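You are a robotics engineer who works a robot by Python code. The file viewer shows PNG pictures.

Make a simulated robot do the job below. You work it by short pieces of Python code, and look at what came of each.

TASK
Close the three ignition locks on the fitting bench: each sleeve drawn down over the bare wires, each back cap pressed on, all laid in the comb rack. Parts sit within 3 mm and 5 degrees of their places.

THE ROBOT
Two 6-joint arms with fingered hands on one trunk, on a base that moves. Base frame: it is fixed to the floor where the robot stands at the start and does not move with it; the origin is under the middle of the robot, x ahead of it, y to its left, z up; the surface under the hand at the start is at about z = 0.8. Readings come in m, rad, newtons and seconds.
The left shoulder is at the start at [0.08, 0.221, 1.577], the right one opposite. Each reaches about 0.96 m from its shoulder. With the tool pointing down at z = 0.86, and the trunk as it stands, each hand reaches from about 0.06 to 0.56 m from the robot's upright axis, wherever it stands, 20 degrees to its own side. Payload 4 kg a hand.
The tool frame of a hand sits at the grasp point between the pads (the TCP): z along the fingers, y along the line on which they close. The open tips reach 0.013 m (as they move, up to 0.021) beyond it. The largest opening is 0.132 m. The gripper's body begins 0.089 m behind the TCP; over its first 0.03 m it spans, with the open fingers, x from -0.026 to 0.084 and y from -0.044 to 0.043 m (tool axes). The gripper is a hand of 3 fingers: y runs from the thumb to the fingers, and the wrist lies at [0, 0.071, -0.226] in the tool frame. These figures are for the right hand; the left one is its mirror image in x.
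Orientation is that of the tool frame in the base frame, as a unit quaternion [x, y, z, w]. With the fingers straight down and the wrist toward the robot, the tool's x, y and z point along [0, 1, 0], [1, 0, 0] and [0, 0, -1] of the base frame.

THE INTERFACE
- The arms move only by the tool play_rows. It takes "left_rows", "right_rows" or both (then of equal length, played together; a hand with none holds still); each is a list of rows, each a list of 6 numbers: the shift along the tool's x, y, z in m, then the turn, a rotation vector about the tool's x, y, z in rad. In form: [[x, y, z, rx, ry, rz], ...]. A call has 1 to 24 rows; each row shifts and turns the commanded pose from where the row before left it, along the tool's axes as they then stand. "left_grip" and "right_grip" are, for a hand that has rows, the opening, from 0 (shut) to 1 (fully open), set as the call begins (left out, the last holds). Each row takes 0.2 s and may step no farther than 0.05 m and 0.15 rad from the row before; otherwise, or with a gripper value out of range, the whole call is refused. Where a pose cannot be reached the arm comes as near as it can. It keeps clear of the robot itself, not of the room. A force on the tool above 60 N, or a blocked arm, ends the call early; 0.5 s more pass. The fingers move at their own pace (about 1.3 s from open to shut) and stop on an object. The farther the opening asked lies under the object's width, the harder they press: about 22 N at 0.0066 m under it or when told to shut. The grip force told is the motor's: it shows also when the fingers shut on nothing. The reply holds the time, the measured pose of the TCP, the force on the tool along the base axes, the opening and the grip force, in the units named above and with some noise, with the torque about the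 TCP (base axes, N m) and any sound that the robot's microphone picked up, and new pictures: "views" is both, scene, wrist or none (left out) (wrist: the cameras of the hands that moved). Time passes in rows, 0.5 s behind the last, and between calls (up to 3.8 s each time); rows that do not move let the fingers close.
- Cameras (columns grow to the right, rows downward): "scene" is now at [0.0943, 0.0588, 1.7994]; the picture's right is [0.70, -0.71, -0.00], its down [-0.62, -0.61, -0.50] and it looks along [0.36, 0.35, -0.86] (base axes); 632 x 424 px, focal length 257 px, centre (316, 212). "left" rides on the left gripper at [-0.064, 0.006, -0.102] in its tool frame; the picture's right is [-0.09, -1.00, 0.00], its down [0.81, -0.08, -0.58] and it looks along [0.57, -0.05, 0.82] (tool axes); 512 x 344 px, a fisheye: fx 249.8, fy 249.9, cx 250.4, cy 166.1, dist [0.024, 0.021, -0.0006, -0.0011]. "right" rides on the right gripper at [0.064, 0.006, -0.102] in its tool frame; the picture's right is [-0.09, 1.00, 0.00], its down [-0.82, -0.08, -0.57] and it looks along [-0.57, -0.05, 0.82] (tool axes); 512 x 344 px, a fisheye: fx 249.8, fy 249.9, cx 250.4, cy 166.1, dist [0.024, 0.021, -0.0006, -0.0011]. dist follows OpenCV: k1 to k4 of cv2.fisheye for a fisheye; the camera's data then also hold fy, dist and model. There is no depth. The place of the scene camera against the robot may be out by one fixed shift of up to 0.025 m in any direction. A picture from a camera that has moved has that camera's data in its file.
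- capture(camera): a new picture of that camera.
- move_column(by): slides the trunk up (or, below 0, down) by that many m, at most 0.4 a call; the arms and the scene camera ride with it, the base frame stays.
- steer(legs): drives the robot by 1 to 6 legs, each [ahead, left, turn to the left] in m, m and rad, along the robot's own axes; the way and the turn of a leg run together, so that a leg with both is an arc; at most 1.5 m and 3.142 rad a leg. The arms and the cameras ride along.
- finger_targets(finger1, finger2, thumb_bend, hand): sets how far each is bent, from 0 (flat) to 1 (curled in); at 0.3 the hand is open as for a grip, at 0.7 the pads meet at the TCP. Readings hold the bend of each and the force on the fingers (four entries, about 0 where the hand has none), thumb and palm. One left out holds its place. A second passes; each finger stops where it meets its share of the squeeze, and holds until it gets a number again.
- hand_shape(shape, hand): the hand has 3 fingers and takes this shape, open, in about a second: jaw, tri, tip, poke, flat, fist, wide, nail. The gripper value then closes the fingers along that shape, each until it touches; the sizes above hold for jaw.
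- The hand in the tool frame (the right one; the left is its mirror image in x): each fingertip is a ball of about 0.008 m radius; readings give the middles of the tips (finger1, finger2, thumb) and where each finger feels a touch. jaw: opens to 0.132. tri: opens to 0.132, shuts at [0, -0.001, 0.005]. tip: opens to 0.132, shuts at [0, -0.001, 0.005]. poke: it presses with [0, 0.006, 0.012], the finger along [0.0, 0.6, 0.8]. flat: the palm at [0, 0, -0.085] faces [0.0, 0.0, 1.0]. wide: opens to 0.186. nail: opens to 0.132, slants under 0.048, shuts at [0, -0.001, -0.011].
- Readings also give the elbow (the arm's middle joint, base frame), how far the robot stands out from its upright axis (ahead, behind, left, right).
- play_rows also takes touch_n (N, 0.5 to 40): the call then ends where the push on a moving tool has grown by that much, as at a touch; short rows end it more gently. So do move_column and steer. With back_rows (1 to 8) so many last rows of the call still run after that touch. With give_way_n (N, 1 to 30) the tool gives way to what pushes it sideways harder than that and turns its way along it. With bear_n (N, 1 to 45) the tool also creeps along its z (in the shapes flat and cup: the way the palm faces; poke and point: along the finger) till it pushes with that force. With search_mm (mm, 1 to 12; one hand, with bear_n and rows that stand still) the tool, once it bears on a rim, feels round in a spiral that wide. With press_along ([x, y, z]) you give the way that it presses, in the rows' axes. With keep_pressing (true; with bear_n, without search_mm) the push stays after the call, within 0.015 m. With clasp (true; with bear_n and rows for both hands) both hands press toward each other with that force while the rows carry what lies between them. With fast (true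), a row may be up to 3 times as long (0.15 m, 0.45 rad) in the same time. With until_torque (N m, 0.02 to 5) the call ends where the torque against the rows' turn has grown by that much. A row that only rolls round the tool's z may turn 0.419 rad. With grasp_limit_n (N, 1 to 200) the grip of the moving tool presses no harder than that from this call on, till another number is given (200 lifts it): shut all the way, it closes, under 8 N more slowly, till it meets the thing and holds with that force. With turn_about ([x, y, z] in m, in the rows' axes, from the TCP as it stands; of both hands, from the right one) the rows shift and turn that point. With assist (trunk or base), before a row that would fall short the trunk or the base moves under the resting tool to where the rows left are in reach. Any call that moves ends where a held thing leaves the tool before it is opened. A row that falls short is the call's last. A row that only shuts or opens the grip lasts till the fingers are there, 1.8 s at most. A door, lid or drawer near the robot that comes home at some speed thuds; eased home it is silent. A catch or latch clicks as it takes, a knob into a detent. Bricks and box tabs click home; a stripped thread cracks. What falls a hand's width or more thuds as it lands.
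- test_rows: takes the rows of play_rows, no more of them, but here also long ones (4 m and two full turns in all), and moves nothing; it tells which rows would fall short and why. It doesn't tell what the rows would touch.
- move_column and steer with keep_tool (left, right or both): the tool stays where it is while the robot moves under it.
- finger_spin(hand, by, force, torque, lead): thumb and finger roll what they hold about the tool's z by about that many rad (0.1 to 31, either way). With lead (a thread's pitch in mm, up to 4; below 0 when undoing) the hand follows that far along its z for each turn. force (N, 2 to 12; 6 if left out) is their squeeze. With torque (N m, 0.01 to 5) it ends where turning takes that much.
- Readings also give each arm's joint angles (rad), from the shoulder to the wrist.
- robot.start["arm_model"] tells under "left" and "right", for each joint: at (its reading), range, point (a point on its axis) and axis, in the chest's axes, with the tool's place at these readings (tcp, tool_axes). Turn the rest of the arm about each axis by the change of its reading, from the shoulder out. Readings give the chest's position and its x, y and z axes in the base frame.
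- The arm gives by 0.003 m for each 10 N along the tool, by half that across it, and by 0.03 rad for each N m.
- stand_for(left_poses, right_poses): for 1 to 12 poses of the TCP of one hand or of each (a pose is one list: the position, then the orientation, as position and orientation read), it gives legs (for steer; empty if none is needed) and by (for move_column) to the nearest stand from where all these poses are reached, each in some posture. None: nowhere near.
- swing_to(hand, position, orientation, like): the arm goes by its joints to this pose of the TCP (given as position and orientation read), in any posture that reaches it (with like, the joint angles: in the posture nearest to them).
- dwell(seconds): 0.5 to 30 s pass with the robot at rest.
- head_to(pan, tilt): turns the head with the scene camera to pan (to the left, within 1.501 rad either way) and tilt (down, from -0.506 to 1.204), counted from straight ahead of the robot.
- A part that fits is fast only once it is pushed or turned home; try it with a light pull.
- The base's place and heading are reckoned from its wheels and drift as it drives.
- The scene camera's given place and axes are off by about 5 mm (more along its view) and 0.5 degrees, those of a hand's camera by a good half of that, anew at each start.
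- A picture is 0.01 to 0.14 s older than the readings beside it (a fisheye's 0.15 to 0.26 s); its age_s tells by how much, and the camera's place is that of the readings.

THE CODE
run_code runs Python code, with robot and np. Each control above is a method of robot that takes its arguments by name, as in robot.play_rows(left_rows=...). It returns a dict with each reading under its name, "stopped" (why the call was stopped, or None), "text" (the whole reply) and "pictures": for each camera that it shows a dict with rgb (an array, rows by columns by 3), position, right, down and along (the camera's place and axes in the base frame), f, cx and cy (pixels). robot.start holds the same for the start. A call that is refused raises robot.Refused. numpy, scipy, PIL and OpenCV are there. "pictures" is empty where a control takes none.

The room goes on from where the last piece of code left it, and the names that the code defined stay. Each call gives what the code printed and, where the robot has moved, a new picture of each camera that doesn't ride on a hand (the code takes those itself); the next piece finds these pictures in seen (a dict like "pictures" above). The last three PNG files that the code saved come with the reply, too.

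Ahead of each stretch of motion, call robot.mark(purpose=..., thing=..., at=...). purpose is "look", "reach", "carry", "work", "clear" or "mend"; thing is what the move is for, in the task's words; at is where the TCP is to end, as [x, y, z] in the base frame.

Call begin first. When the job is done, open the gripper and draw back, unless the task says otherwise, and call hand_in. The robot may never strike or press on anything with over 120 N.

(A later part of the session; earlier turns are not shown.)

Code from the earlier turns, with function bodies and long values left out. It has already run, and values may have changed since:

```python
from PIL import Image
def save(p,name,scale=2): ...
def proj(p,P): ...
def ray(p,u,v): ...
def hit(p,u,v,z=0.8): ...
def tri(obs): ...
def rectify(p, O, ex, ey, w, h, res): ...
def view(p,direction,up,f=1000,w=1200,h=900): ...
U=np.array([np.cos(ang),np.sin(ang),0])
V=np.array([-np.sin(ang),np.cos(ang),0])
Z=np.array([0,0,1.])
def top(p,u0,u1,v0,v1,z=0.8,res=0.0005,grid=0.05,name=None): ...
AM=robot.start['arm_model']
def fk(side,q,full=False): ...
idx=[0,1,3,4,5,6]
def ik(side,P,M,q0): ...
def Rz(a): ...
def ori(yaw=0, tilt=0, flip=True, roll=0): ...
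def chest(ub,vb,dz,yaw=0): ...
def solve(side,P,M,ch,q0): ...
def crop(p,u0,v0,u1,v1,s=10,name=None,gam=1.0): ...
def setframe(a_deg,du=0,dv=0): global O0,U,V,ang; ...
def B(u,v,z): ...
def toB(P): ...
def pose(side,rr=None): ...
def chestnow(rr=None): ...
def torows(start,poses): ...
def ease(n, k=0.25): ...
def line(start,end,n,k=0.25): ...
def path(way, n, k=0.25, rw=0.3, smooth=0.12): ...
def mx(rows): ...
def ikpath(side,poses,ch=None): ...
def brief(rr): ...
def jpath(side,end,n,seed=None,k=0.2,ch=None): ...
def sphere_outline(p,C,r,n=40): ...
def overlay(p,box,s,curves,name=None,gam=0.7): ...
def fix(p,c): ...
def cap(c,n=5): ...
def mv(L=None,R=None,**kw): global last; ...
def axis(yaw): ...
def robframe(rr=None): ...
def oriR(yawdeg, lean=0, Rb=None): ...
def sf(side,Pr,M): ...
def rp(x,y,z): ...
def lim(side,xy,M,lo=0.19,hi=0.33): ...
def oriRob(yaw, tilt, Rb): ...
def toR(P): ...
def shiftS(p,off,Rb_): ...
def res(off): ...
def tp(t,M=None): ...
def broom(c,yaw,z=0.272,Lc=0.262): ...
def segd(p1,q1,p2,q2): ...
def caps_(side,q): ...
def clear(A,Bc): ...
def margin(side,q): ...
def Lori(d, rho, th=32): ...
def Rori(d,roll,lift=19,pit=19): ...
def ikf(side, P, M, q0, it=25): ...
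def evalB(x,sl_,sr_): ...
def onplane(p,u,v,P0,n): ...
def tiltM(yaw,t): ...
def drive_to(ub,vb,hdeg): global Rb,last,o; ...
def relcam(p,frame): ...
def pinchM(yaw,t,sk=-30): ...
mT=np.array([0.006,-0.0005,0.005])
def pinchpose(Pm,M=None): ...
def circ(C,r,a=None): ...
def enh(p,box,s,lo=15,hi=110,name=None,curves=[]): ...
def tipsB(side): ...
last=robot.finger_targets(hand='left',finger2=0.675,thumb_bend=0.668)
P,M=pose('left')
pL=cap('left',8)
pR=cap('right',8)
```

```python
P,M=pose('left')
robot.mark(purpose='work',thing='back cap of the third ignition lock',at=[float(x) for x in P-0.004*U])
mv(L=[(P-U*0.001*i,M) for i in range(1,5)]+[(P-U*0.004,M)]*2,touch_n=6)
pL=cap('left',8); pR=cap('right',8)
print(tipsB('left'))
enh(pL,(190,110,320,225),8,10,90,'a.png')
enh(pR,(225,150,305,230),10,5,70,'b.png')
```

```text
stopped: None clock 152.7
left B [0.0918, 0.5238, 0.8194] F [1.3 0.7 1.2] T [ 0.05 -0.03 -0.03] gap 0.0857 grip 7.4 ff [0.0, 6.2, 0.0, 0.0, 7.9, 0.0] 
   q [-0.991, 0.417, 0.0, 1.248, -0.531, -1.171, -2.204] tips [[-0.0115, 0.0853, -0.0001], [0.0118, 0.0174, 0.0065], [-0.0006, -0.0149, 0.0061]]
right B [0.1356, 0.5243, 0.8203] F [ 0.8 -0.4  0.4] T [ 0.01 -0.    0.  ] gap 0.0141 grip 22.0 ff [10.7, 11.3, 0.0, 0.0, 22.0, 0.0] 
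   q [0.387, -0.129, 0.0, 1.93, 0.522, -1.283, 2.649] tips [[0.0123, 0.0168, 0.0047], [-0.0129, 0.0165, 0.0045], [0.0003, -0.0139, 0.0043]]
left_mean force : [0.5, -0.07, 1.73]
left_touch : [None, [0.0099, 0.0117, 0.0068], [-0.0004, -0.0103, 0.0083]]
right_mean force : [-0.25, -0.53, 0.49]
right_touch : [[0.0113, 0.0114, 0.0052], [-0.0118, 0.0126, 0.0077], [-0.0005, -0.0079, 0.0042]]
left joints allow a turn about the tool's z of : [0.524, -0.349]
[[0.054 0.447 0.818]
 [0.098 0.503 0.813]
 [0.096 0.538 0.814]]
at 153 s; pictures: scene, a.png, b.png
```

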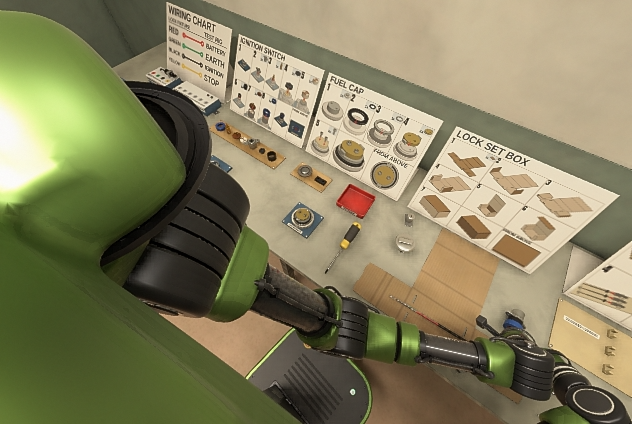

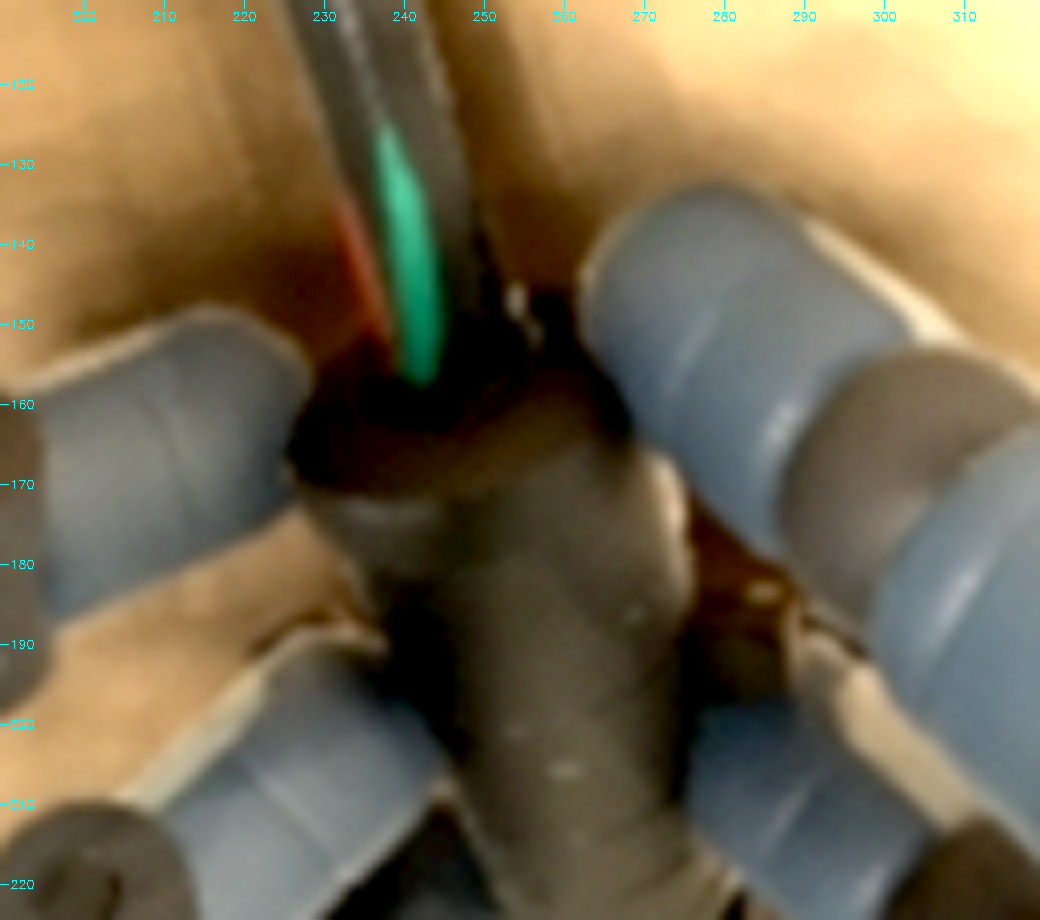

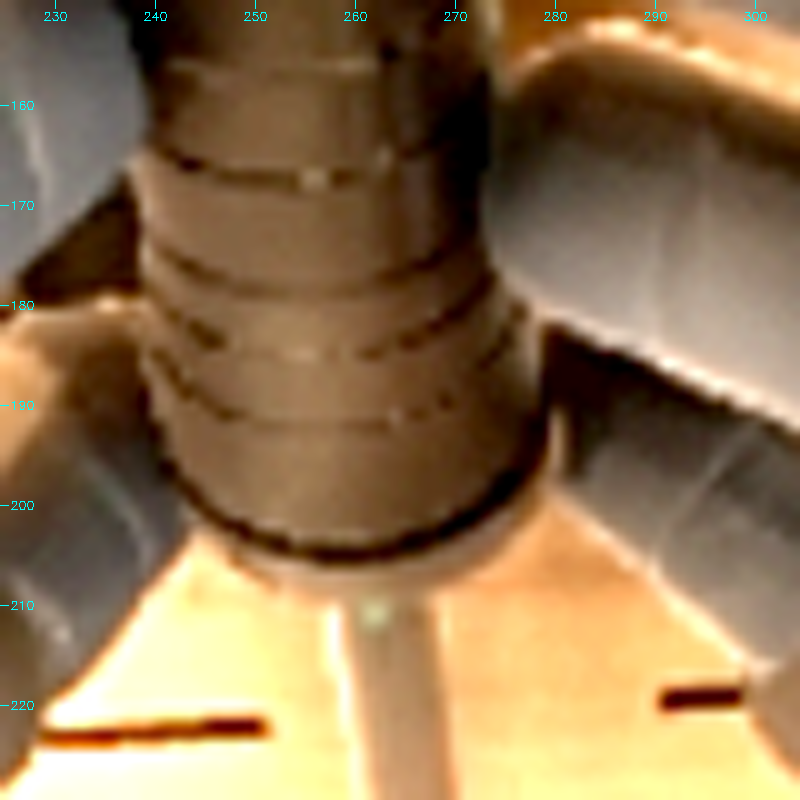

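```python
pL=cap('left',12); pR=cap('right',12)
for nm,(u,v,r) in dict(g1=(254,167,0.0098),g2=(255,179,0.0104),g3=(257,185,0.0108),g4=(258,192,0.0112),rimf=(259,205.5,0.012),rear=(260,209.5,0.012)).items():
    print(nm,[np.round(toB(hit(pR,u,v,zz+r)),4) for zz in (0.8135,0.8145)])
C=lambda u,v=0.5215,z=0.814: B(u,v,z)
cur=[(0.0985,0.012),(0.1055,0.012)]
enh(pL,(190,110,320,225),8,10,90,'a.png',[proj(pL,circ(C(u),r)) for u,r in cur])
enh(pR,(225,150,305,230),10,5,70,'b.png',[proj(pR,circ(C(u),r)) for u,r in cur])
import os; print(sorted(os.listdir('.')))
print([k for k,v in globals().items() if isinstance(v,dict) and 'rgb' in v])
```

```text
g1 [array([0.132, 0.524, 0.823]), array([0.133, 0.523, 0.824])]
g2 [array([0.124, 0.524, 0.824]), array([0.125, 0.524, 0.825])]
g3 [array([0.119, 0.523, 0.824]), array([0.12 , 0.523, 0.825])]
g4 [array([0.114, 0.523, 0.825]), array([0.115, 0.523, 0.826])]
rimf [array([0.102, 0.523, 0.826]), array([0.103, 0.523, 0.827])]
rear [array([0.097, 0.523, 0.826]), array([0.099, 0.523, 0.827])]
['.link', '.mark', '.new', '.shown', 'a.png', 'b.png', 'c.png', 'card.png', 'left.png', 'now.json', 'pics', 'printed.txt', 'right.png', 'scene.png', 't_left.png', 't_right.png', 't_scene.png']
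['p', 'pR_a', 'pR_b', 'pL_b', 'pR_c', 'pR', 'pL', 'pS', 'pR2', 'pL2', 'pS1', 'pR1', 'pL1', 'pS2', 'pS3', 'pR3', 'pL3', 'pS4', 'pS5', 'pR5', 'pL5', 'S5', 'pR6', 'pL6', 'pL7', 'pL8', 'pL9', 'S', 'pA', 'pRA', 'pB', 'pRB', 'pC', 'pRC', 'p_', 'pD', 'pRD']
at 153 s; pictures: a.png, b.png
```

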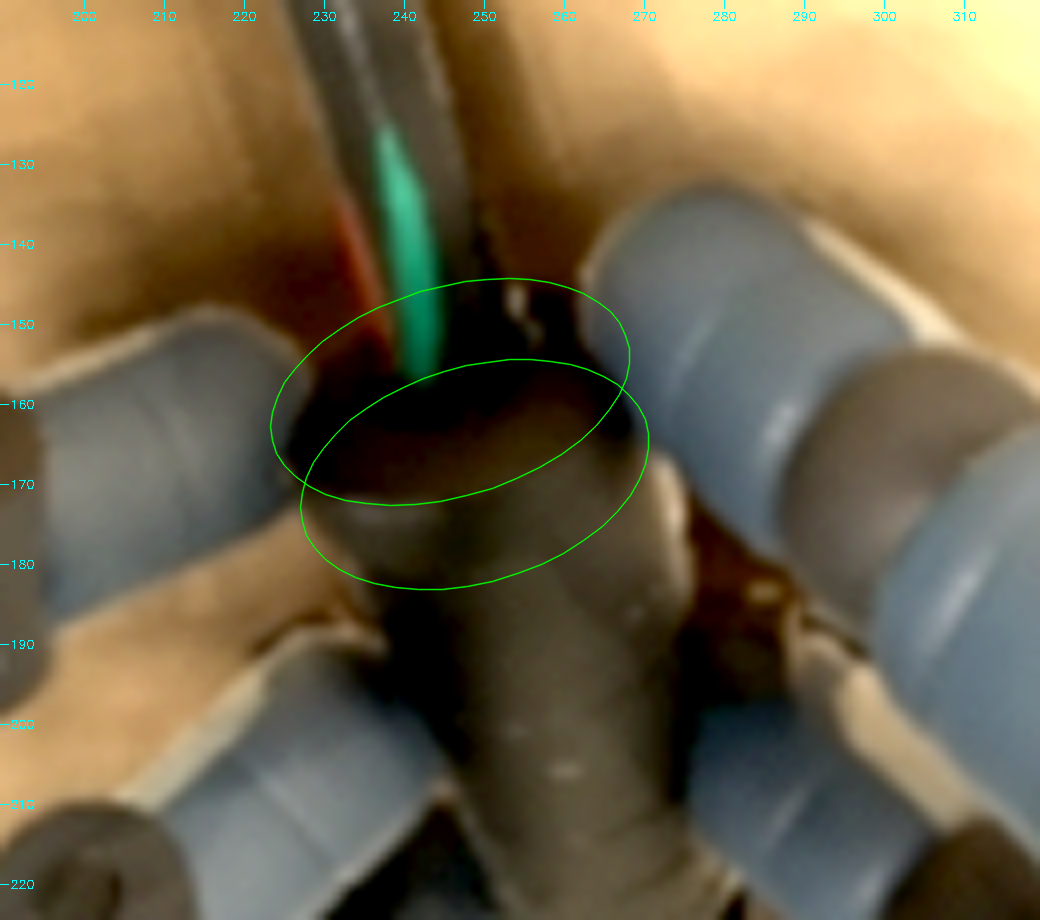

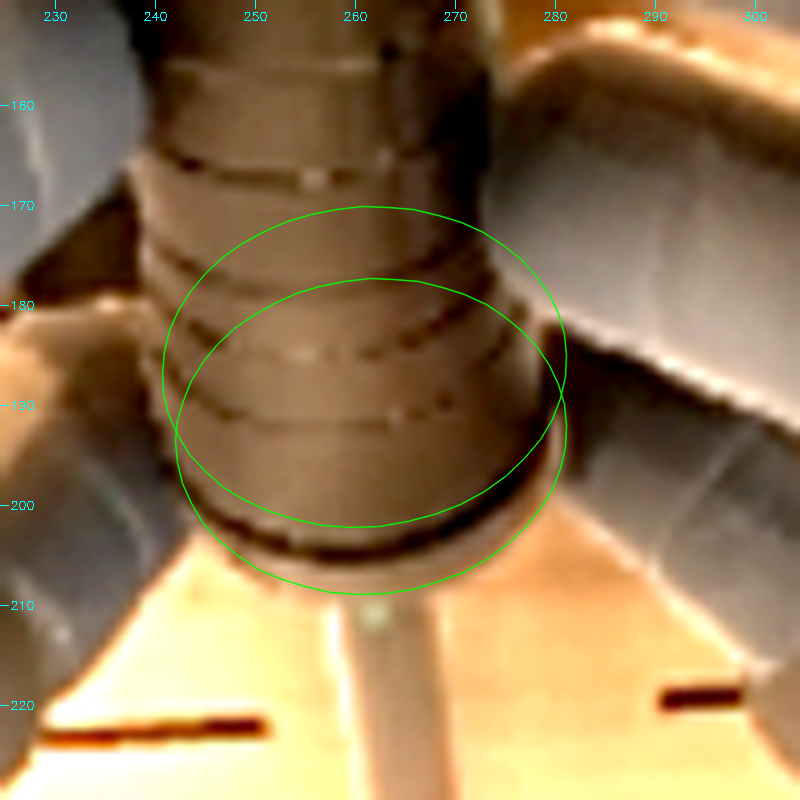

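View card.png

```text
The path card.png is not an absolute path, it should start with `/`. Maybe you meant /card.png?
```

```python
print(os.getcwd()); im=Image.open('card.png'); print(im.size); im.save('a.png'); print(sorted(os.listdir('pics'))[:20], len(os.listdir('pics')))
```

```text
/workdir/runs/start0
(1571, 535)
['000_left.json', '000_left.png', '000_right.json', '000_right.png', '000_scene.json', '000_scene.png', '001_scene.json', '001_scene.png', '002_scene.json', '002_scene.png', '003_left.json', '003_left.png', '004_right.json', '004_right.png', '005_scene.json', '005_scene.png', '006_scene.json', '006_scene.png', '007_scene.json', '007_scene.png'] 1618
at 153 s; pictures: a.png
```

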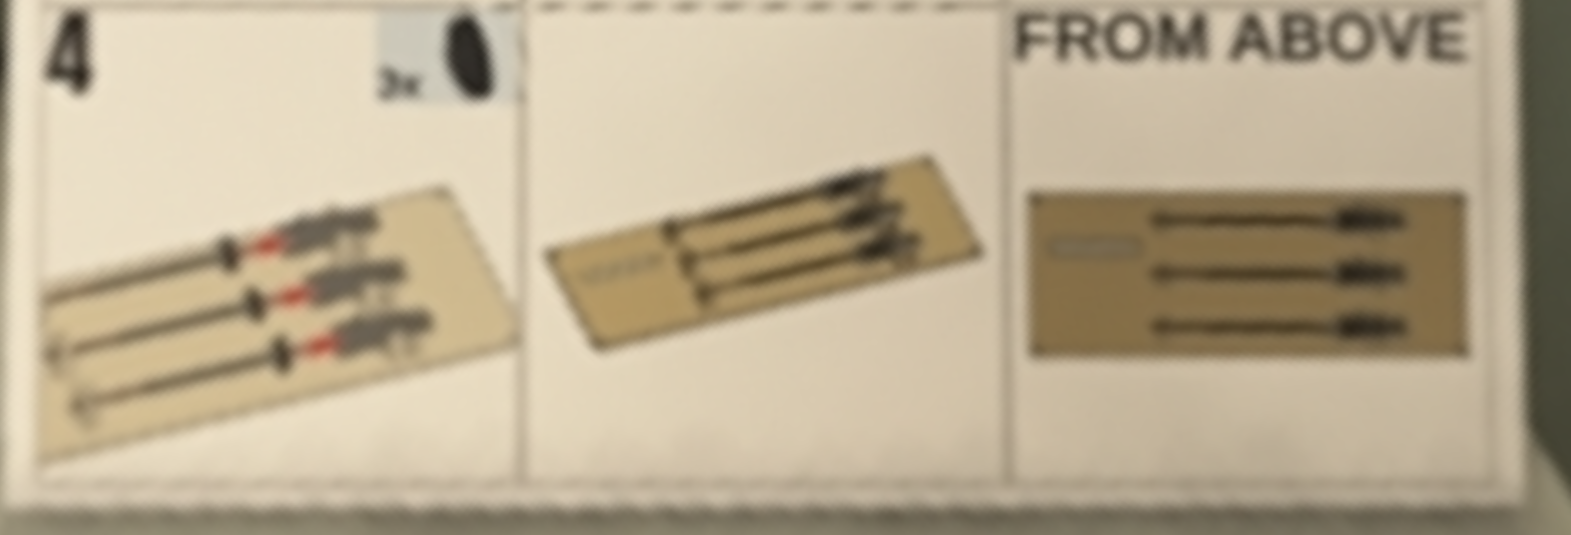

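```python
for (u,v) in [(234.5,112),(238.5,128),(244.5,146)]:
    print(np.round(toB(hit(pL,u,v,0.8135)),4))
for (u,v) in [(263.5,212),(264.5,220),(265.3,229)]:
    print(np.round(toB(hit(pR,u,v,0.8135)),4))
print(np.round(toB(hit(pR,259.5,191,0.814)),4))
MP=pinchM(0,2,-29)
print(np.round(np.array([toB(MP@t) for t in [np.array([0.012,0.0115,0.0048])-mT,np.array([0,-0.0135,0.004])-mT]]),4))
```

```text
[0.072 0.523 0.814]
[0.081 0.522 0.814]
[0.092 0.523 0.814]
[0.075 0.521 0.814]
[0.064 0.521 0.814]
[0.05  0.521 0.814]
[0.1   0.523 0.814]
[[-0.001 -0.013  0.   ]
 [ 0.001  0.014  0.001]]
at 153 s; pictures: none, as the robot has not moved
```

```python
e=pinchpose(B(0.0855,0.5222,0.8140),MP)
robot.mark(purpose='reach',thing='back cap of the third ignition lock',at=[float(x) for x in e[0]])
last=robot.finger_targets(hand='left',finger2=0.625,thumb_bend=0.625)
mv(L=line(pose('left'),e,4))
last=robot.finger_targets(hand='left',finger2=0.692,thumb_bend=0.692); brief(last)
pL=cap('left',8); pR=cap('right',8)
print(tipsB('left'))
enh(pL,(190,110,320,225),8,10,90,'a.png')
enh(pR,(225,150,305,230),10,5,70,'b.png')
```

```text
stopped: None clock 155.0
left B [0.0783, 0.5257, 0.8187] F [0.3 0.5 0.3] T [ 0.01  0.01 -0.01] gap 0.0926 grip 0.1 ff [0.0, 0.0, 0.0, 0.0, 0.0, 0.0] 
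   q [-0.962, 0.361, 0.0, 1.33, -0.422, -1.096, -2.429] tips [[-0.0115, 0.0853, -0.0001], [0.0127, 0.0212, 0.0069], [-0.0001, -0.0223, 0.0035]]
right B [0.1356, 0.5243, 0.8203] F [0.  0.  0.6] T [-0.01  0.03  0.04] gap 0.0141 grip 21.5 ff [10.7, 11.2, 0.0, 0.0, 22.2, 0.0] 
   q [0.387, -0.129, 0.0, 1.93, 0.524, -1.283, 2.648] tips [[0.0123, 0.0168, 0.0047], [-0.0129, 0.0165, 0.0045], [0.0003, -0.0139, 0.0043]]
right_touch : [[0.0104, 0.0109, 0.0057], [-0.011, 0.0113, 0.0066], [-0.0001, -0.0093, 0.0038]]
left joints allow a turn about the tool's z of : [0.349, -0.698]
stopped: None clock 156.4
left B [0.0786, 0.5258, 0.8187] F [ 0.8  0.3 -0.4] T [-0.   -0.01 -0.01] gap 0.0811 grip 0.6 ff [0.0, 1.2, 0.0, 0.0, 0.5, 0.0] 
   q [-0.962, 0.361, 0.0, 1.328, -0.422, -1.096, -2.429] tips [[-0.0115, 0.0853, -0.0001], [0.0117, 0.0091, 0.0047], [0.0002, -0.0116, 0.0036]]
right B [0.1357, 0.5245, 0.8203] F [0.6 0.5 0.1] T [ 0.03  0.01 -0.03] gap 0.0141 grip 22.3 ff [10.7, 10.9, 0.0, 0.1, 22.5, 0.0] 
   q [0.387, -0.129, 0.0, 1.93, 0.522, -1.283, 2.649] tips [[0.0123, 0.0168, 0.0047], [-0.0129, 0.0165, 0.0045], [0.0003, -0.0139, 0.0043]]
left_mean force : [-0.25, -0.17, 0.15]
left_touch : [None, [0.0083, 0.0023, 0.0049], [0.0043, -0.0028, 0.0053]]
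right_mean force : [0.02, -0.02, 0.66]
right_touch : [[0.012, 0.0105, 0.0048], [-0.0107, 0.0124, 0.0067], [-0.0006, -0.0088, 0.0037]]
[[0.027 0.457 0.817]
 [0.085 0.512 0.814]
 [0.085 0.536 0.815]]
at 156 s; pictures: scene, a.png, b.png
```

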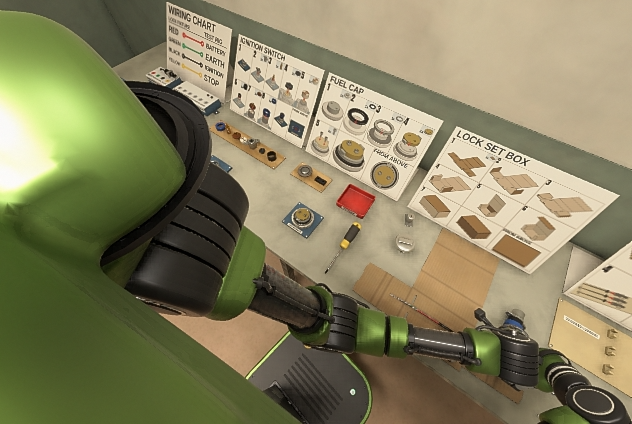

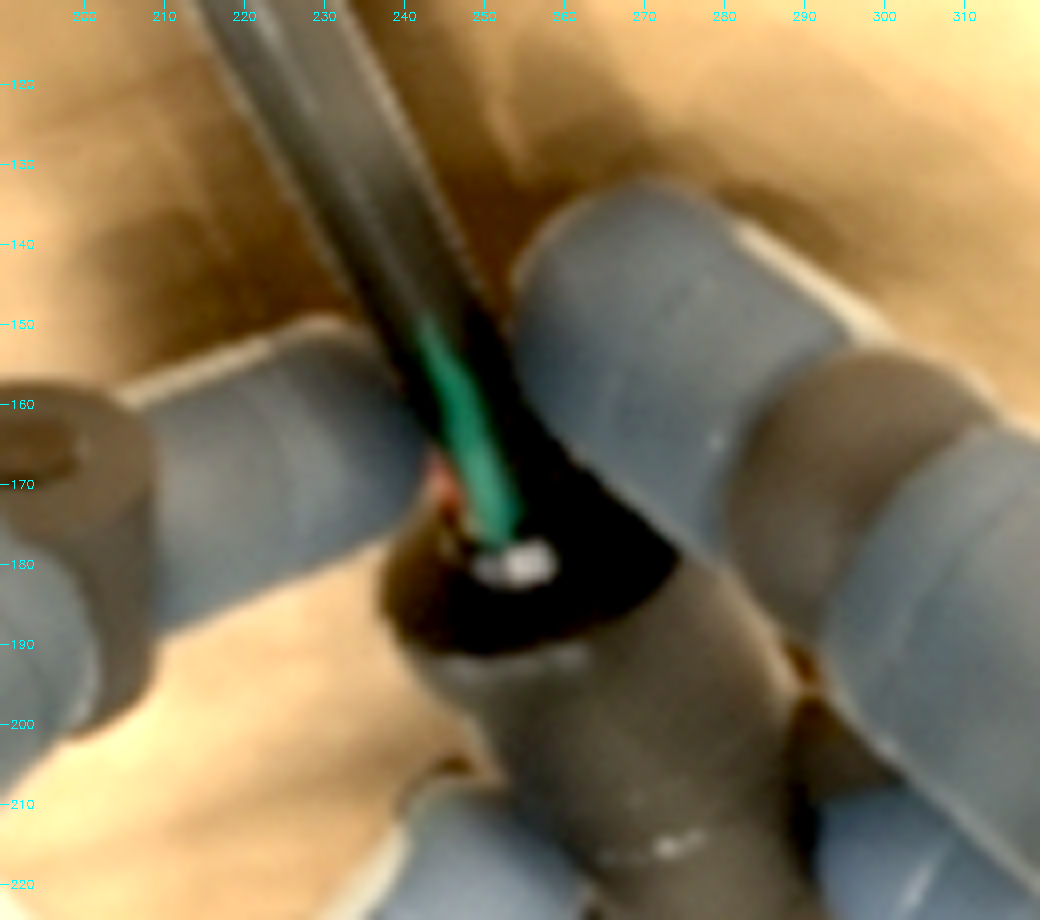

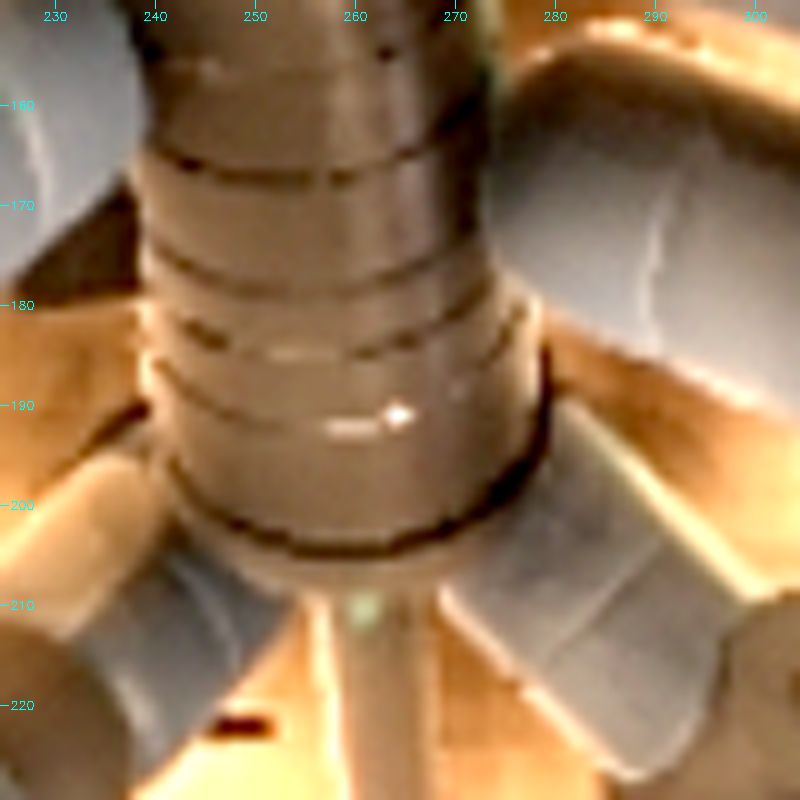

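```python
P,M=pose('left')
robot.mark(purpose='work',thing='back cap of the third ignition lock',at=[float(x) for x in P+0.014*U])
mv(L=[(P+U*0.0016*i-V*0.0008*min(1,i/3),M) for i in range(1,14)],touch_n=25)
pL=cap('left',8); pR=cap('right',8)
print(tipsB('left'))
enh(pL,(190,110,320,225),8,10,90,'a.png')
enh(pR,(225,150,305,230),10,5,70,'b.png')
```

```text
stopped: stopped in row 9 (left hand): the held thing left the tool; the commanded pose is now the measured one clock 158.7
left B [0.0871, 0.5261, 0.8197] F [-3.5  1.9  2.4] T [ 0.02 -0.04  0.04] gap 0.0806 grip 3.3 ff [0.0, 0.8, 0.0, 0.0, 5.1, 0.0] 
   q [-0.97, 0.389, 0.0, 1.293, -0.435, -1.098, -2.416] tips [[-0.0115, 0.0853, -0.0001], [0.0119, 0.0099, 0.0061], [0.0, -0.01, 0.0064]]
right B [0.1398, 0.5229, 0.8217] F [ 2.6 -0.6  0. ] T [ 0.   -0.02  0.02] gap 0.0141 grip 22.1 ff [10.7, 11.1, 0.1, 0.0, 22.0, 0.0] 
   q [0.394, -0.126, 0.0, 1.93, 0.522, -1.286, 2.644] tips [[0.0123, 0.0168, 0.0047], [-0.0129, 0.0165, 0.0045], [0.0003, -0.0139, 0.0043]]
left_touch : [None, [0.0125, 0.0052, 0.0056], [0.0031, -0.0126, 0.0086]]
right_touch : [[0.011, 0.0113, 0.0044], [-0.0112, 0.013, 0.0074], [-0.0003, -0.008, 0.0039]]
left joints allow a turn about the tool's z of : [0.349, -0.524]
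heard : snap
stopped in row 9 (left hand) : the held thing left the tool; the commanded pose is now the measured one
[[0.036 0.457 0.818]
 [0.093 0.512 0.814]
 [0.092 0.535 0.814]]
at 159 s; pictures: scene, a.png, b.png
```

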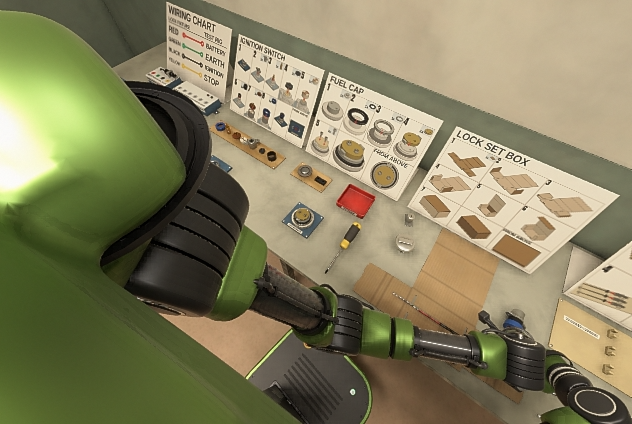

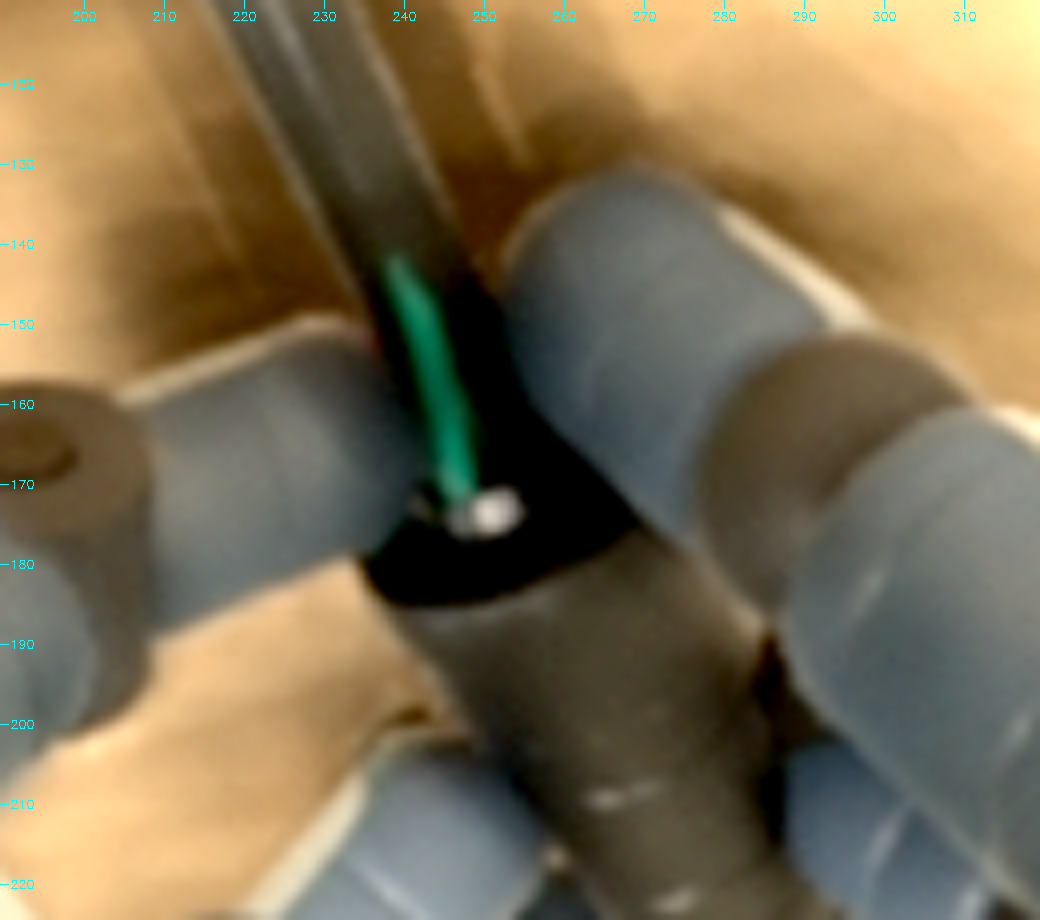

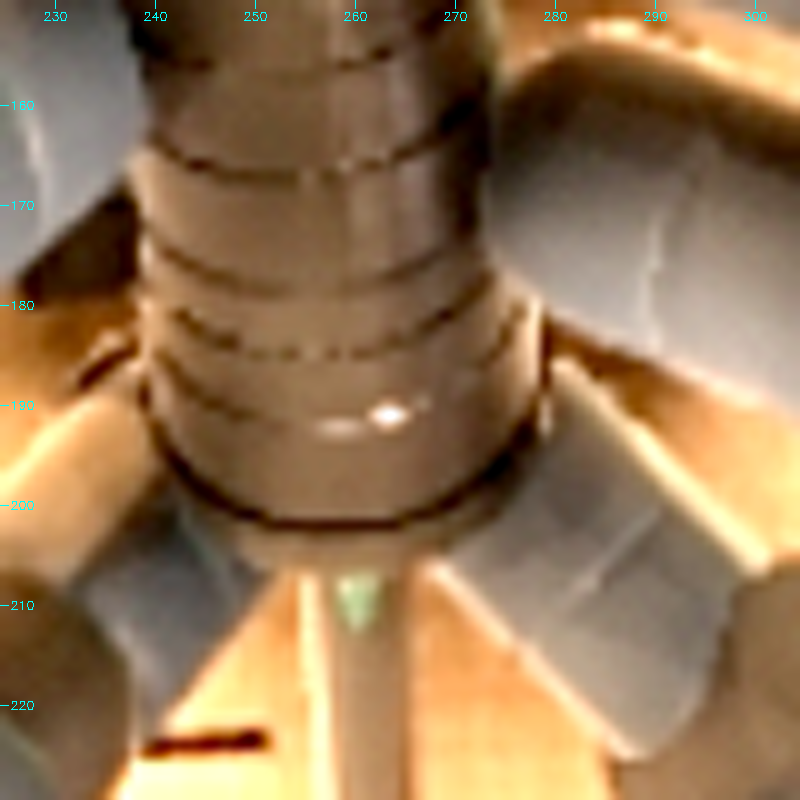

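```python
def sleeve_end_R():
    p=cap('right',16); return p
pR0=sleeve_end_R()
P,M=pose('left')
e=(P-U*0.016-V*0.0012-Z*0.0005,MP)
robot.mark(purpose='reach',thing='sleeve of the third ignition lock',at=[float(x) for x in e[0]])
last=robot.finger_targets(hand='left',finger2=0.665,thumb_bend=0.665)
mv(L=line(pose('left'),e,3))
last=robot.finger_targets(hand='left',finger2=0.706,thumb_bend=0.706); brief(last)
pL=cap('left',8); pR1=cap('right',16)
print(tipsB('left'))
enh(pL,(190,110,320,225),8,10,90,'a.png')
enh(pR1,(245,240,295,300),14,10,200,'b.png')
```

```text
stopped: None clock 161.2
left B [0.0703, 0.5238, 0.8171] F [-0.   0.5  0.4] T [-0.   -0.01 -0.05] gap 0.0862 grip 0.0 ff [0.1, 0.0, 0.0, 0.0, 0.0, 0.0] 
   q [-0.958, 0.339, 0.0, 1.363, -0.421, -1.112, -2.436] tips [[-0.0115, 0.0853, -0.0001], [0.0121, 0.0151, 0.0046], [0.0, -0.016, 0.0037]]
right B [0.1381, 0.5247, 0.8211] F [0.  0.1 0.4] T [ 0.01  0.01 -0.02] gap 0.0141 grip 21.9 ff [10.7, 10.5, 0.0, 0.0, 22.0, 0.1] 
   q [0.393, -0.127, 0.0, 1.93, 0.522, -1.285, 2.644] tips [[0.0123, 0.0168, 0.0047], [-0.0129, 0.0165, 0.0045], [0.0003, -0.0139, 0.0043]]
right_touch : [[0.0116, 0.0111, 0.0054], [-0.0109, 0.0122, 0.007], [-0.0003, -0.0094, 0.0038]]
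left joints allow a turn about the tool's z of : [0.349, -0.873]
stopped: None clock 162.6
left B [0.07, 0.5237, 0.817] F [ 0.1 -1.1  0.5] T [-0.01  0.01 -0.05] gap 0.08 grip 4.0 ff [0.0, 4.6, 0.0, 0.1, 3.9, 0.0] 
   q [-0.958, 0.339, 0.0, 1.363, -0.419, -1.114, -2.438] tips [[-0.0115, 0.0853, -0.0001], [0.0126, 0.0083, 0.0063], [0.0002, -0.0095, 0.0031]]
right B [0.1381, 0.5246, 0.8211] F [-0.   0.5  0.3] T [-0.04  0.   -0.03] gap 0.0141 grip 22.3 ff [10.7, 10.5, 0.0, 0.1, 22.2, 0.1] 
   q [0.393, -0.127, 0.0, 1.93, 0.522, -1.285, 2.644] tips [[0.0123, 0.0168, 0.0047], [-0.0129, 0.0165, 0.0045], [0.0003, -0.0139, 0.0043]]
left_mean force : [0.52, -0.28, 0.64]
left_touch : [None, [0.009, 0.0029, 0.0049], [0.004, -0.0032, 0.0058]]
right_mean force : [0.01, -0.07, 0.05]
right_touch : [[0.011, 0.0112, 0.005], [-0.0107, 0.0119, 0.0074], [-0.0001, -0.0094, 0.0039]]
[[0.019 0.455 0.816]
 [0.077 0.51  0.811]
 [0.075 0.532 0.814]]
at 163 s; pictures: scene, a.png, b.png
```

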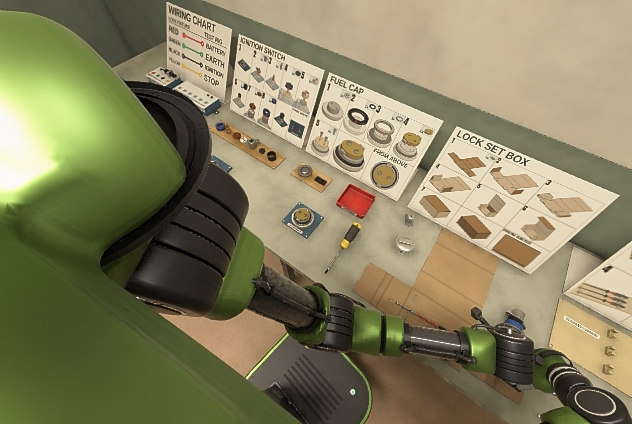

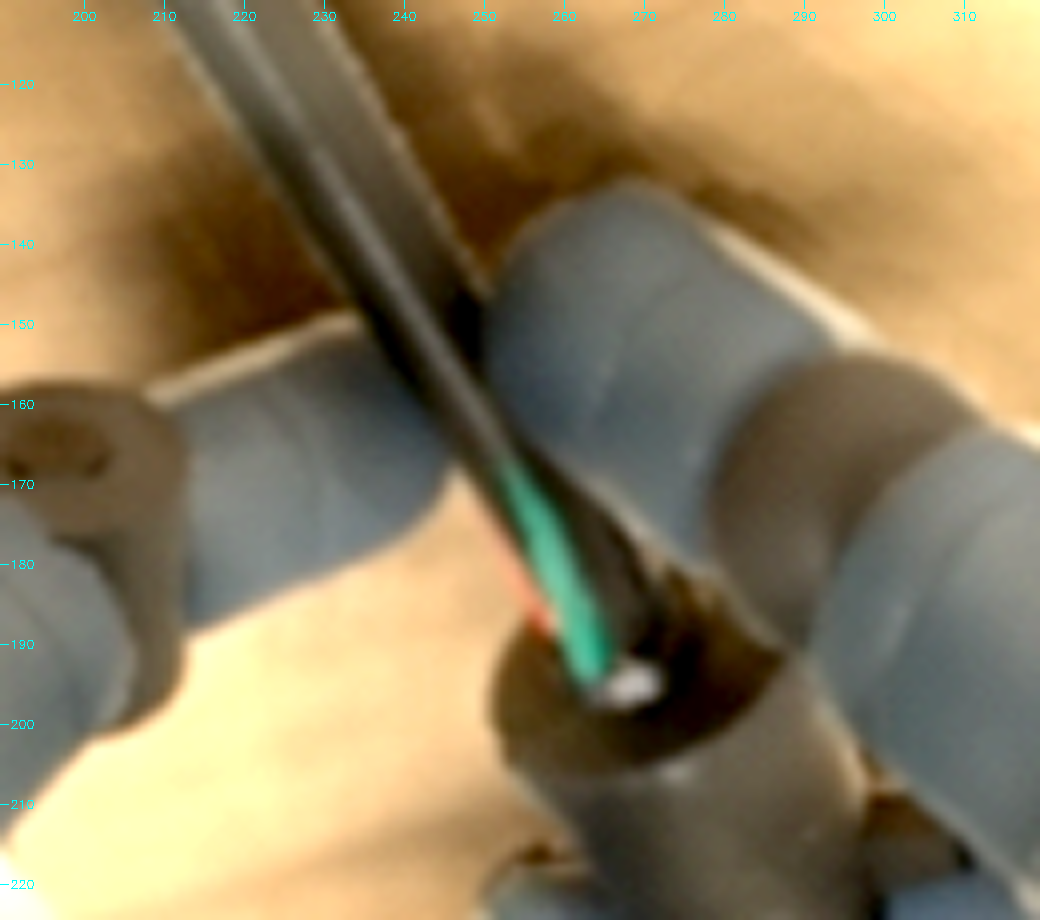

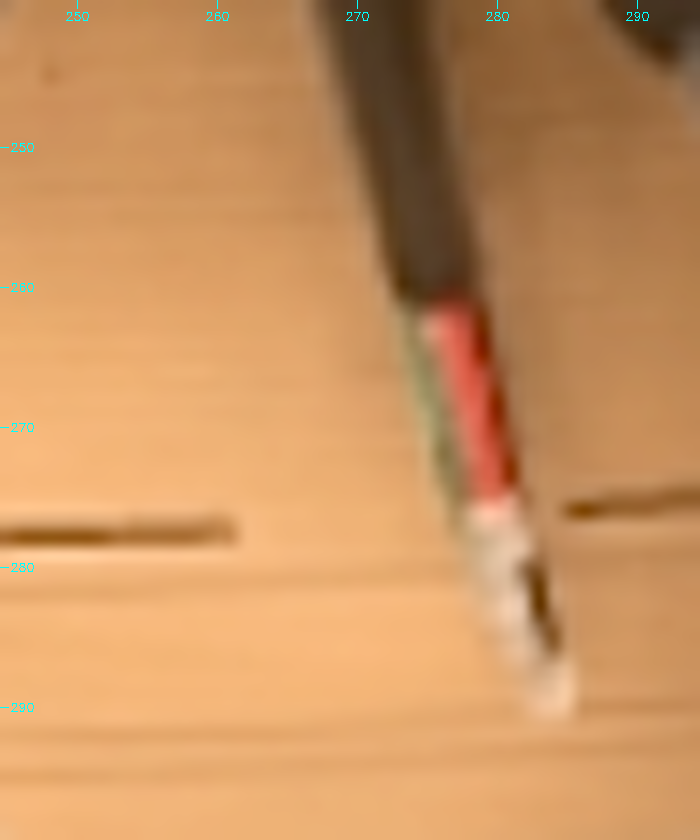

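```python
P,M=pose('left')
robot.mark(purpose='work',thing='sleeve of the third ignition lock',at=[float(x) for x in P+0.008*U])
mv(L=[(P+U*0.0016*i,M) for i in range(1,8)],touch_n=5)
pL=cap('left',8); pR2=cap('right',16)
print(tipsB('left'))
enh(pL,(190,110,320,225),8,10,90,'a.png')
a=[enh(p_,(255,245,295,300),14,10,200) for p_ in (pR0,pR1,pR2)]
Image.fromarray(np.hstack(a)).save('b.png')
```

```text
stopped: stopped in row 7 (left hand): the force on the tool changed by as much as was asked; the commanded pose now lies on the row's line, as far along as the tool got clock 164.5
left B [0.0763, 0.5237, 0.817] F [-1.2  0.  -0.6] T [-0.04  0.02  0.04] gap 0.0796 grip 4.6 ff [0.0, 5.0, 0.0, 0.1, 5.1, 0.1] 
   q [-0.963, 0.353, 0.0, 1.342, -0.424, -1.108, -2.431] tips [[-0.0115, 0.0853, -0.0001], [0.0126, 0.0083, 0.0063], [-0.0006, -0.0093, 0.0024]]
right B [0.1378, 0.5251, 0.8216] F [ 0.2 -1.5  0.2] T [-0.02  0.04  0.  ] gap 0.0141 grip 21.9 ff [10.7, 10.8, 0.0, 0.0, 22.0, 0.0] 
   q [0.396, -0.124, 0.0, 1.93, 0.524, -1.288, 2.642] tips [[0.0123, 0.0168, 0.0047], [-0.0129, 0.0165, 0.0045], [0.0003, -0.0139, 0.0043]]
left_touch : [None, [0.0081, 0.0031, 0.005], [0.004, -0.0034, 0.0039]]
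right_touch : [[0.0115, 0.0108, 0.0055], [-0.0112, 0.0117, 0.0066], [0.0002, -0.0087, 0.0046]]
left joints allow a turn about the tool's z of : [0.349, -0.873]
stopped in row 7 (left hand) : the force on the tool changed by as much as was asked; the commanded pose now lies on the row's line, as far along as the tool got
[[0.025 0.455 0.815]
 [0.084 0.51  0.811]
 [0.08  0.532 0.815]]
at 165 s; pictures: scene, a.png, b.png
```

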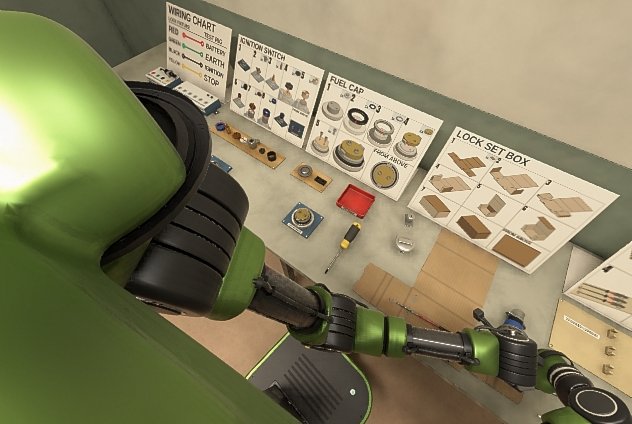

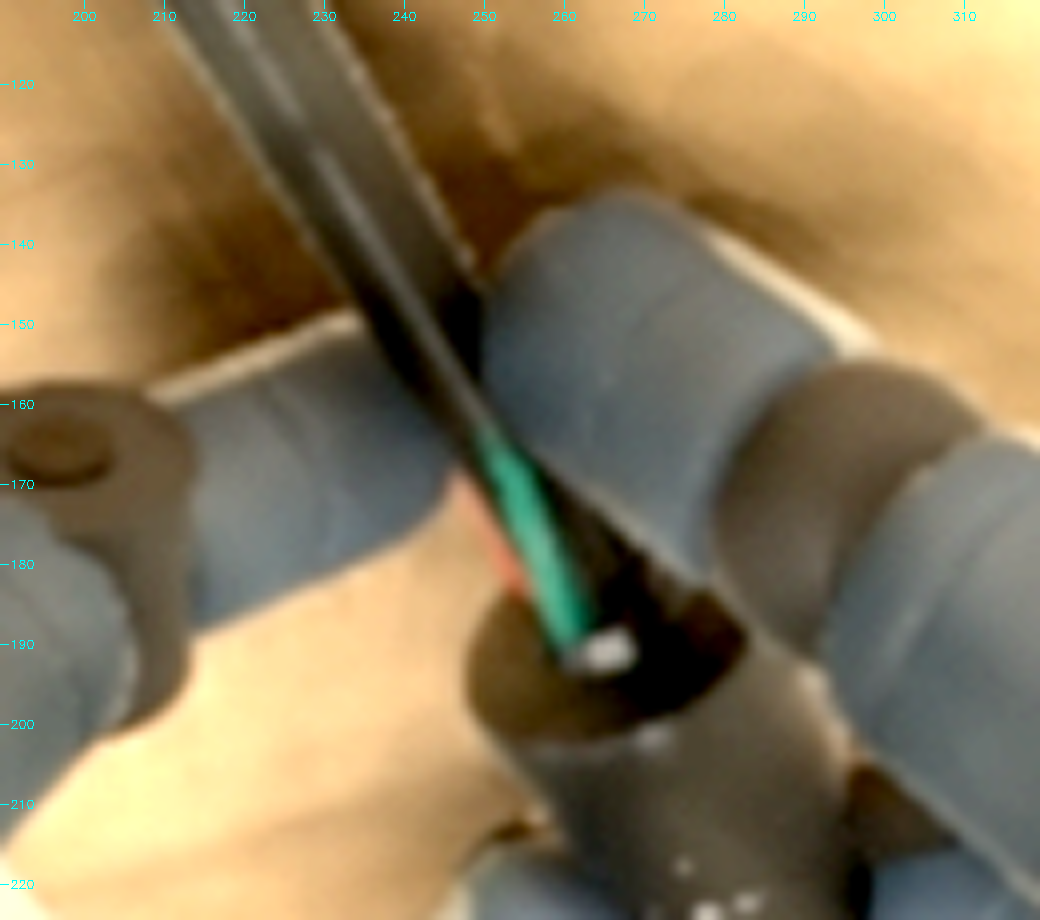

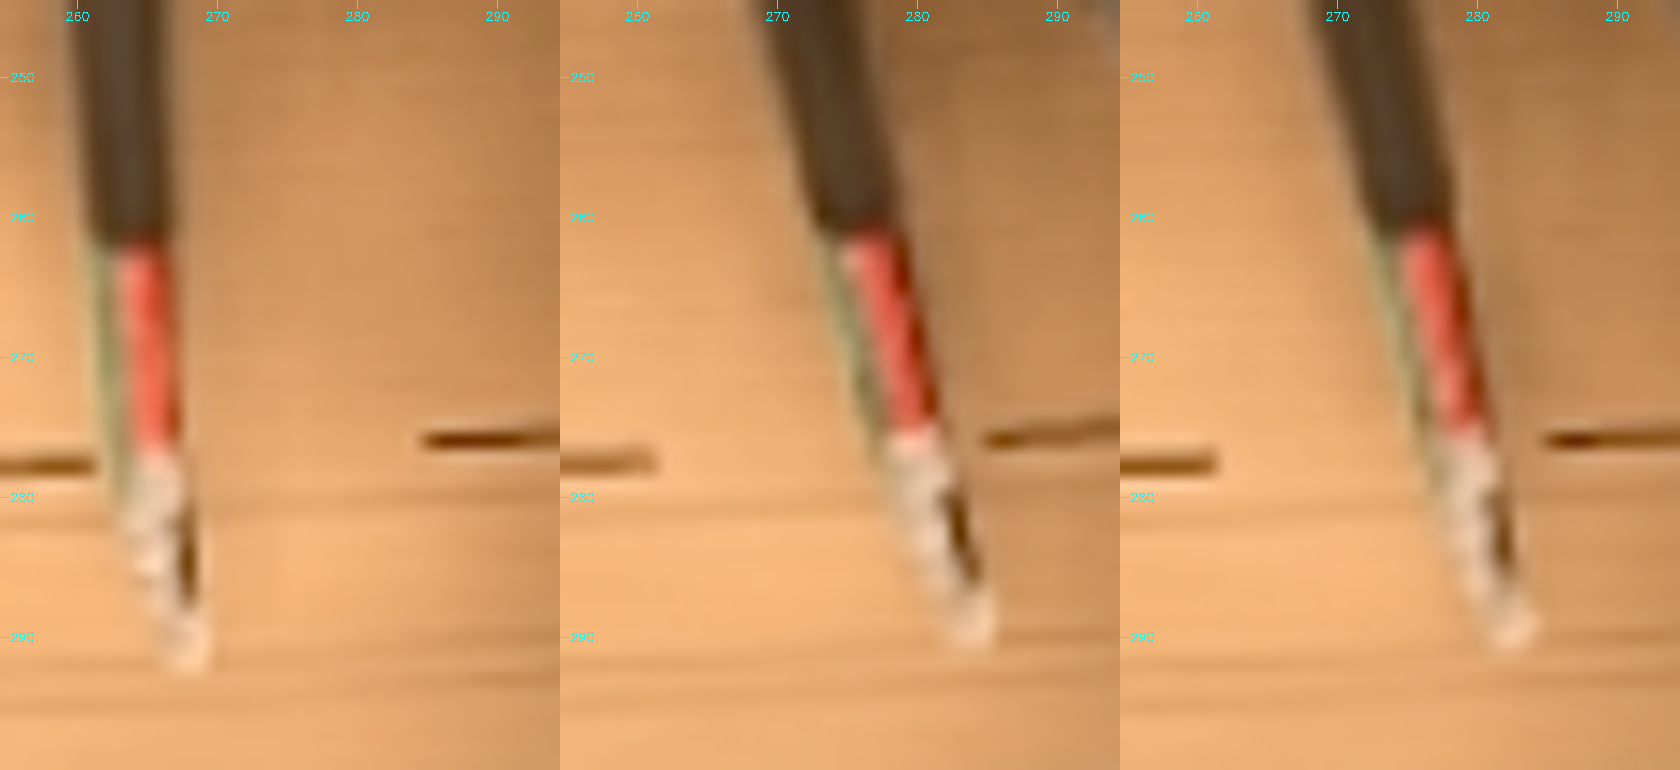

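```python
du,dv=0.018,0.015
qR0=np.array(last['right_joint angles']); qL0=np.array(last['left_joint angles'])
print(np.array(AM['right']['range']).T, np.array(AM['left']['range']).T, idx)
def marg(side,q):
    rg=np.array(AM[side]['range']); return np.minimum(q-rg[:,0],rg[:,1]-q)[idx].min()
def targets(tiltR=-6):
    Rr=[(B(0.537+du,v+dv,0.822),ori(0,tiltR)) for v in (0.665,0.72,0.775)]+[(B(0.50+du,0.775+dv,0.91),ori(0,tiltR))]
    Ll=[]
    for (ub,vb,yw) in [(0.51,0.453,0),(0.502,0.578,11)]:
        a=axis(yw); Pb=B(ub+du,vb+dv,0.812)
        Rr.append((Pb+a*0.0345+Z*0.006,ori(yw,-12)))
        Rr.append((Pb+a*0.011+Z*0.006,ori(yw,tiltR)))
        for s in (0.008,0.10,0.175):
            Ll.append(pinchpose(Pb-a*s,pinchM(yw,2,-29)))
    return Rr,Ll
Rr,Ll=targets()
res=[]
for ub in (0.14,0.18,0.22,0.26,0.30):
  for vb in (0.12,0.15):
    for hd in (70,75,80,85,90):
      for dz in (-0.2,-0.28):
        c,Rc=chest(ub,vb,dz,hd-90); ok=True; mR=9; mL=9
        for P,M in Rr:
            q,e=ikf('right',Rc.T@(P-c),Rc.T@M,qR0)
            if e>0.002: ok=False;break
            mR=min(mR,marg('right',q))
        if not ok: continue
        for P,M in Ll:
            q,e=ikf('left',Rc.T@(P-c),Rc.T@M,qL0)
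            if e>0.002: ok=False;break
            mL=min(mL,marg('left',q))
        if ok: res.append((round(min(mR,mL),3),ub,vb,hd,dz,round(mR,3),round(mL,3)))
for r in sorted(res,reverse=True)[:25]: print(r)
```

```text
[[-1.867 -1.152  0.     0.035 -2.862 -2.007 -3.002]
 [ 1.867  2.164  0.     2.566  2.862  2.007  3.002]] [[-1.867 -1.152  0.     0.035 -2.862 -2.007 -3.002]
 [ 1.867  2.164  0.     2.566  2.862  2.007  3.002]] [0, 1, 3, 4, 5, 6]
(np.float64(0.162), 0.14, 0.15, 90, -0.2, np.float64(0.162), np.float64(0.453))
(np.float64(0.149), 0.14, 0.12, 70, -0.2, np.float64(0.149), np.float64(0.584))
(np.float64(0.148), 0.14, 0.15, 85, -0.2, np.float64(0.148), np.float64(0.572))
(np.float64(0.148), 0.14, 0.12, 85, -0.2, np.float64(0.148), np.float64(0.476))
(np.float64(0.142), 0.14, 0.12, 80, -0.2, np.float64(0.142), np.float64(0.537))
(np.float64(0.142), 0.14, 0.12, 75, -0.2, np.float64(0.142), np.float64(0.561))
(np.float64(0.14), 0.14, 0.15, 80, -0.2, np.float64(0.14), np.float64(0.6))
(np.float64(0.138), 0.14, 0.15, 70, -0.2, np.float64(0.138), np.float64(0.654))
(np.float64(0.136), 0.14, 0.15, 75, -0.2, np.float64(0.136), np.float64(0.627))
(np.float64(0.1), 0.14, 0.15, 90, -0.28, np.float64(0.1), np.float64(0.452))
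(np.float64(0.099), 0.14, 0.12, 90, -0.28, np.float64(0.099), np.float64(0.402))
(np.float64(0.089), 0.14, 0.15, 85, -0.28, np.float64(0.089), np.float64(0.477))
(np.float64(0.089), 0.14, 0.12, 85, -0.28, np.float64(0.089), np.float64(0.425))
(np.float64(0.088), 0.18, 0.15, 90, -0.2, np.float64(0.088), np.float64(0.493))
(np.float64(0.088), 0.14, 0.12, 70, -0.28, np.float64(0.088), np.float64(0.485))
(np.float64(0.085), 0.18, 0.12, 90, -0.2, np.float64(0.085), np.float64(0.43))
(np.float64(0.085), 0.14, 0.12, 80, -0.28, np.float64(0.085), np.float64(0.445))
(np.float64(0.084), 0.14, 0.12, 75, -0.28, np.float64(0.084), np.float64(0.466))
(np.float64(0.082), 0.14, 0.15, 80, -0.28, np.float64(0.082), np.float64(0.501))
(np.float64(0.081), 0.14, 0.15, 70, -0.28, np.float64(0.081), np.float64(0.536))
(np.float64(0.079), 0.14, 0.15, 75, -0.28, np.float64(0.079), np.float64(0.525))
(np.float64(0.074), 0.18, 0.15, 85, -0.2, np.float64(0.074), np.float64(0.526))
(np.float64(0.074), 0.18, 0.12, 85, -0.2, np.float64(0.074), np.float64(0.459))
(np.float64(0.072), 0.18, 0.12, 70, -0.2, np.float64(0.072), np.float64(0.54))
(np.float64(0.068), 0.18, 0.12, 80, -0.2, np.float64(0.068), np.float64(0.487))
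at 165 s; pictures: none, as the robot has not moved
```

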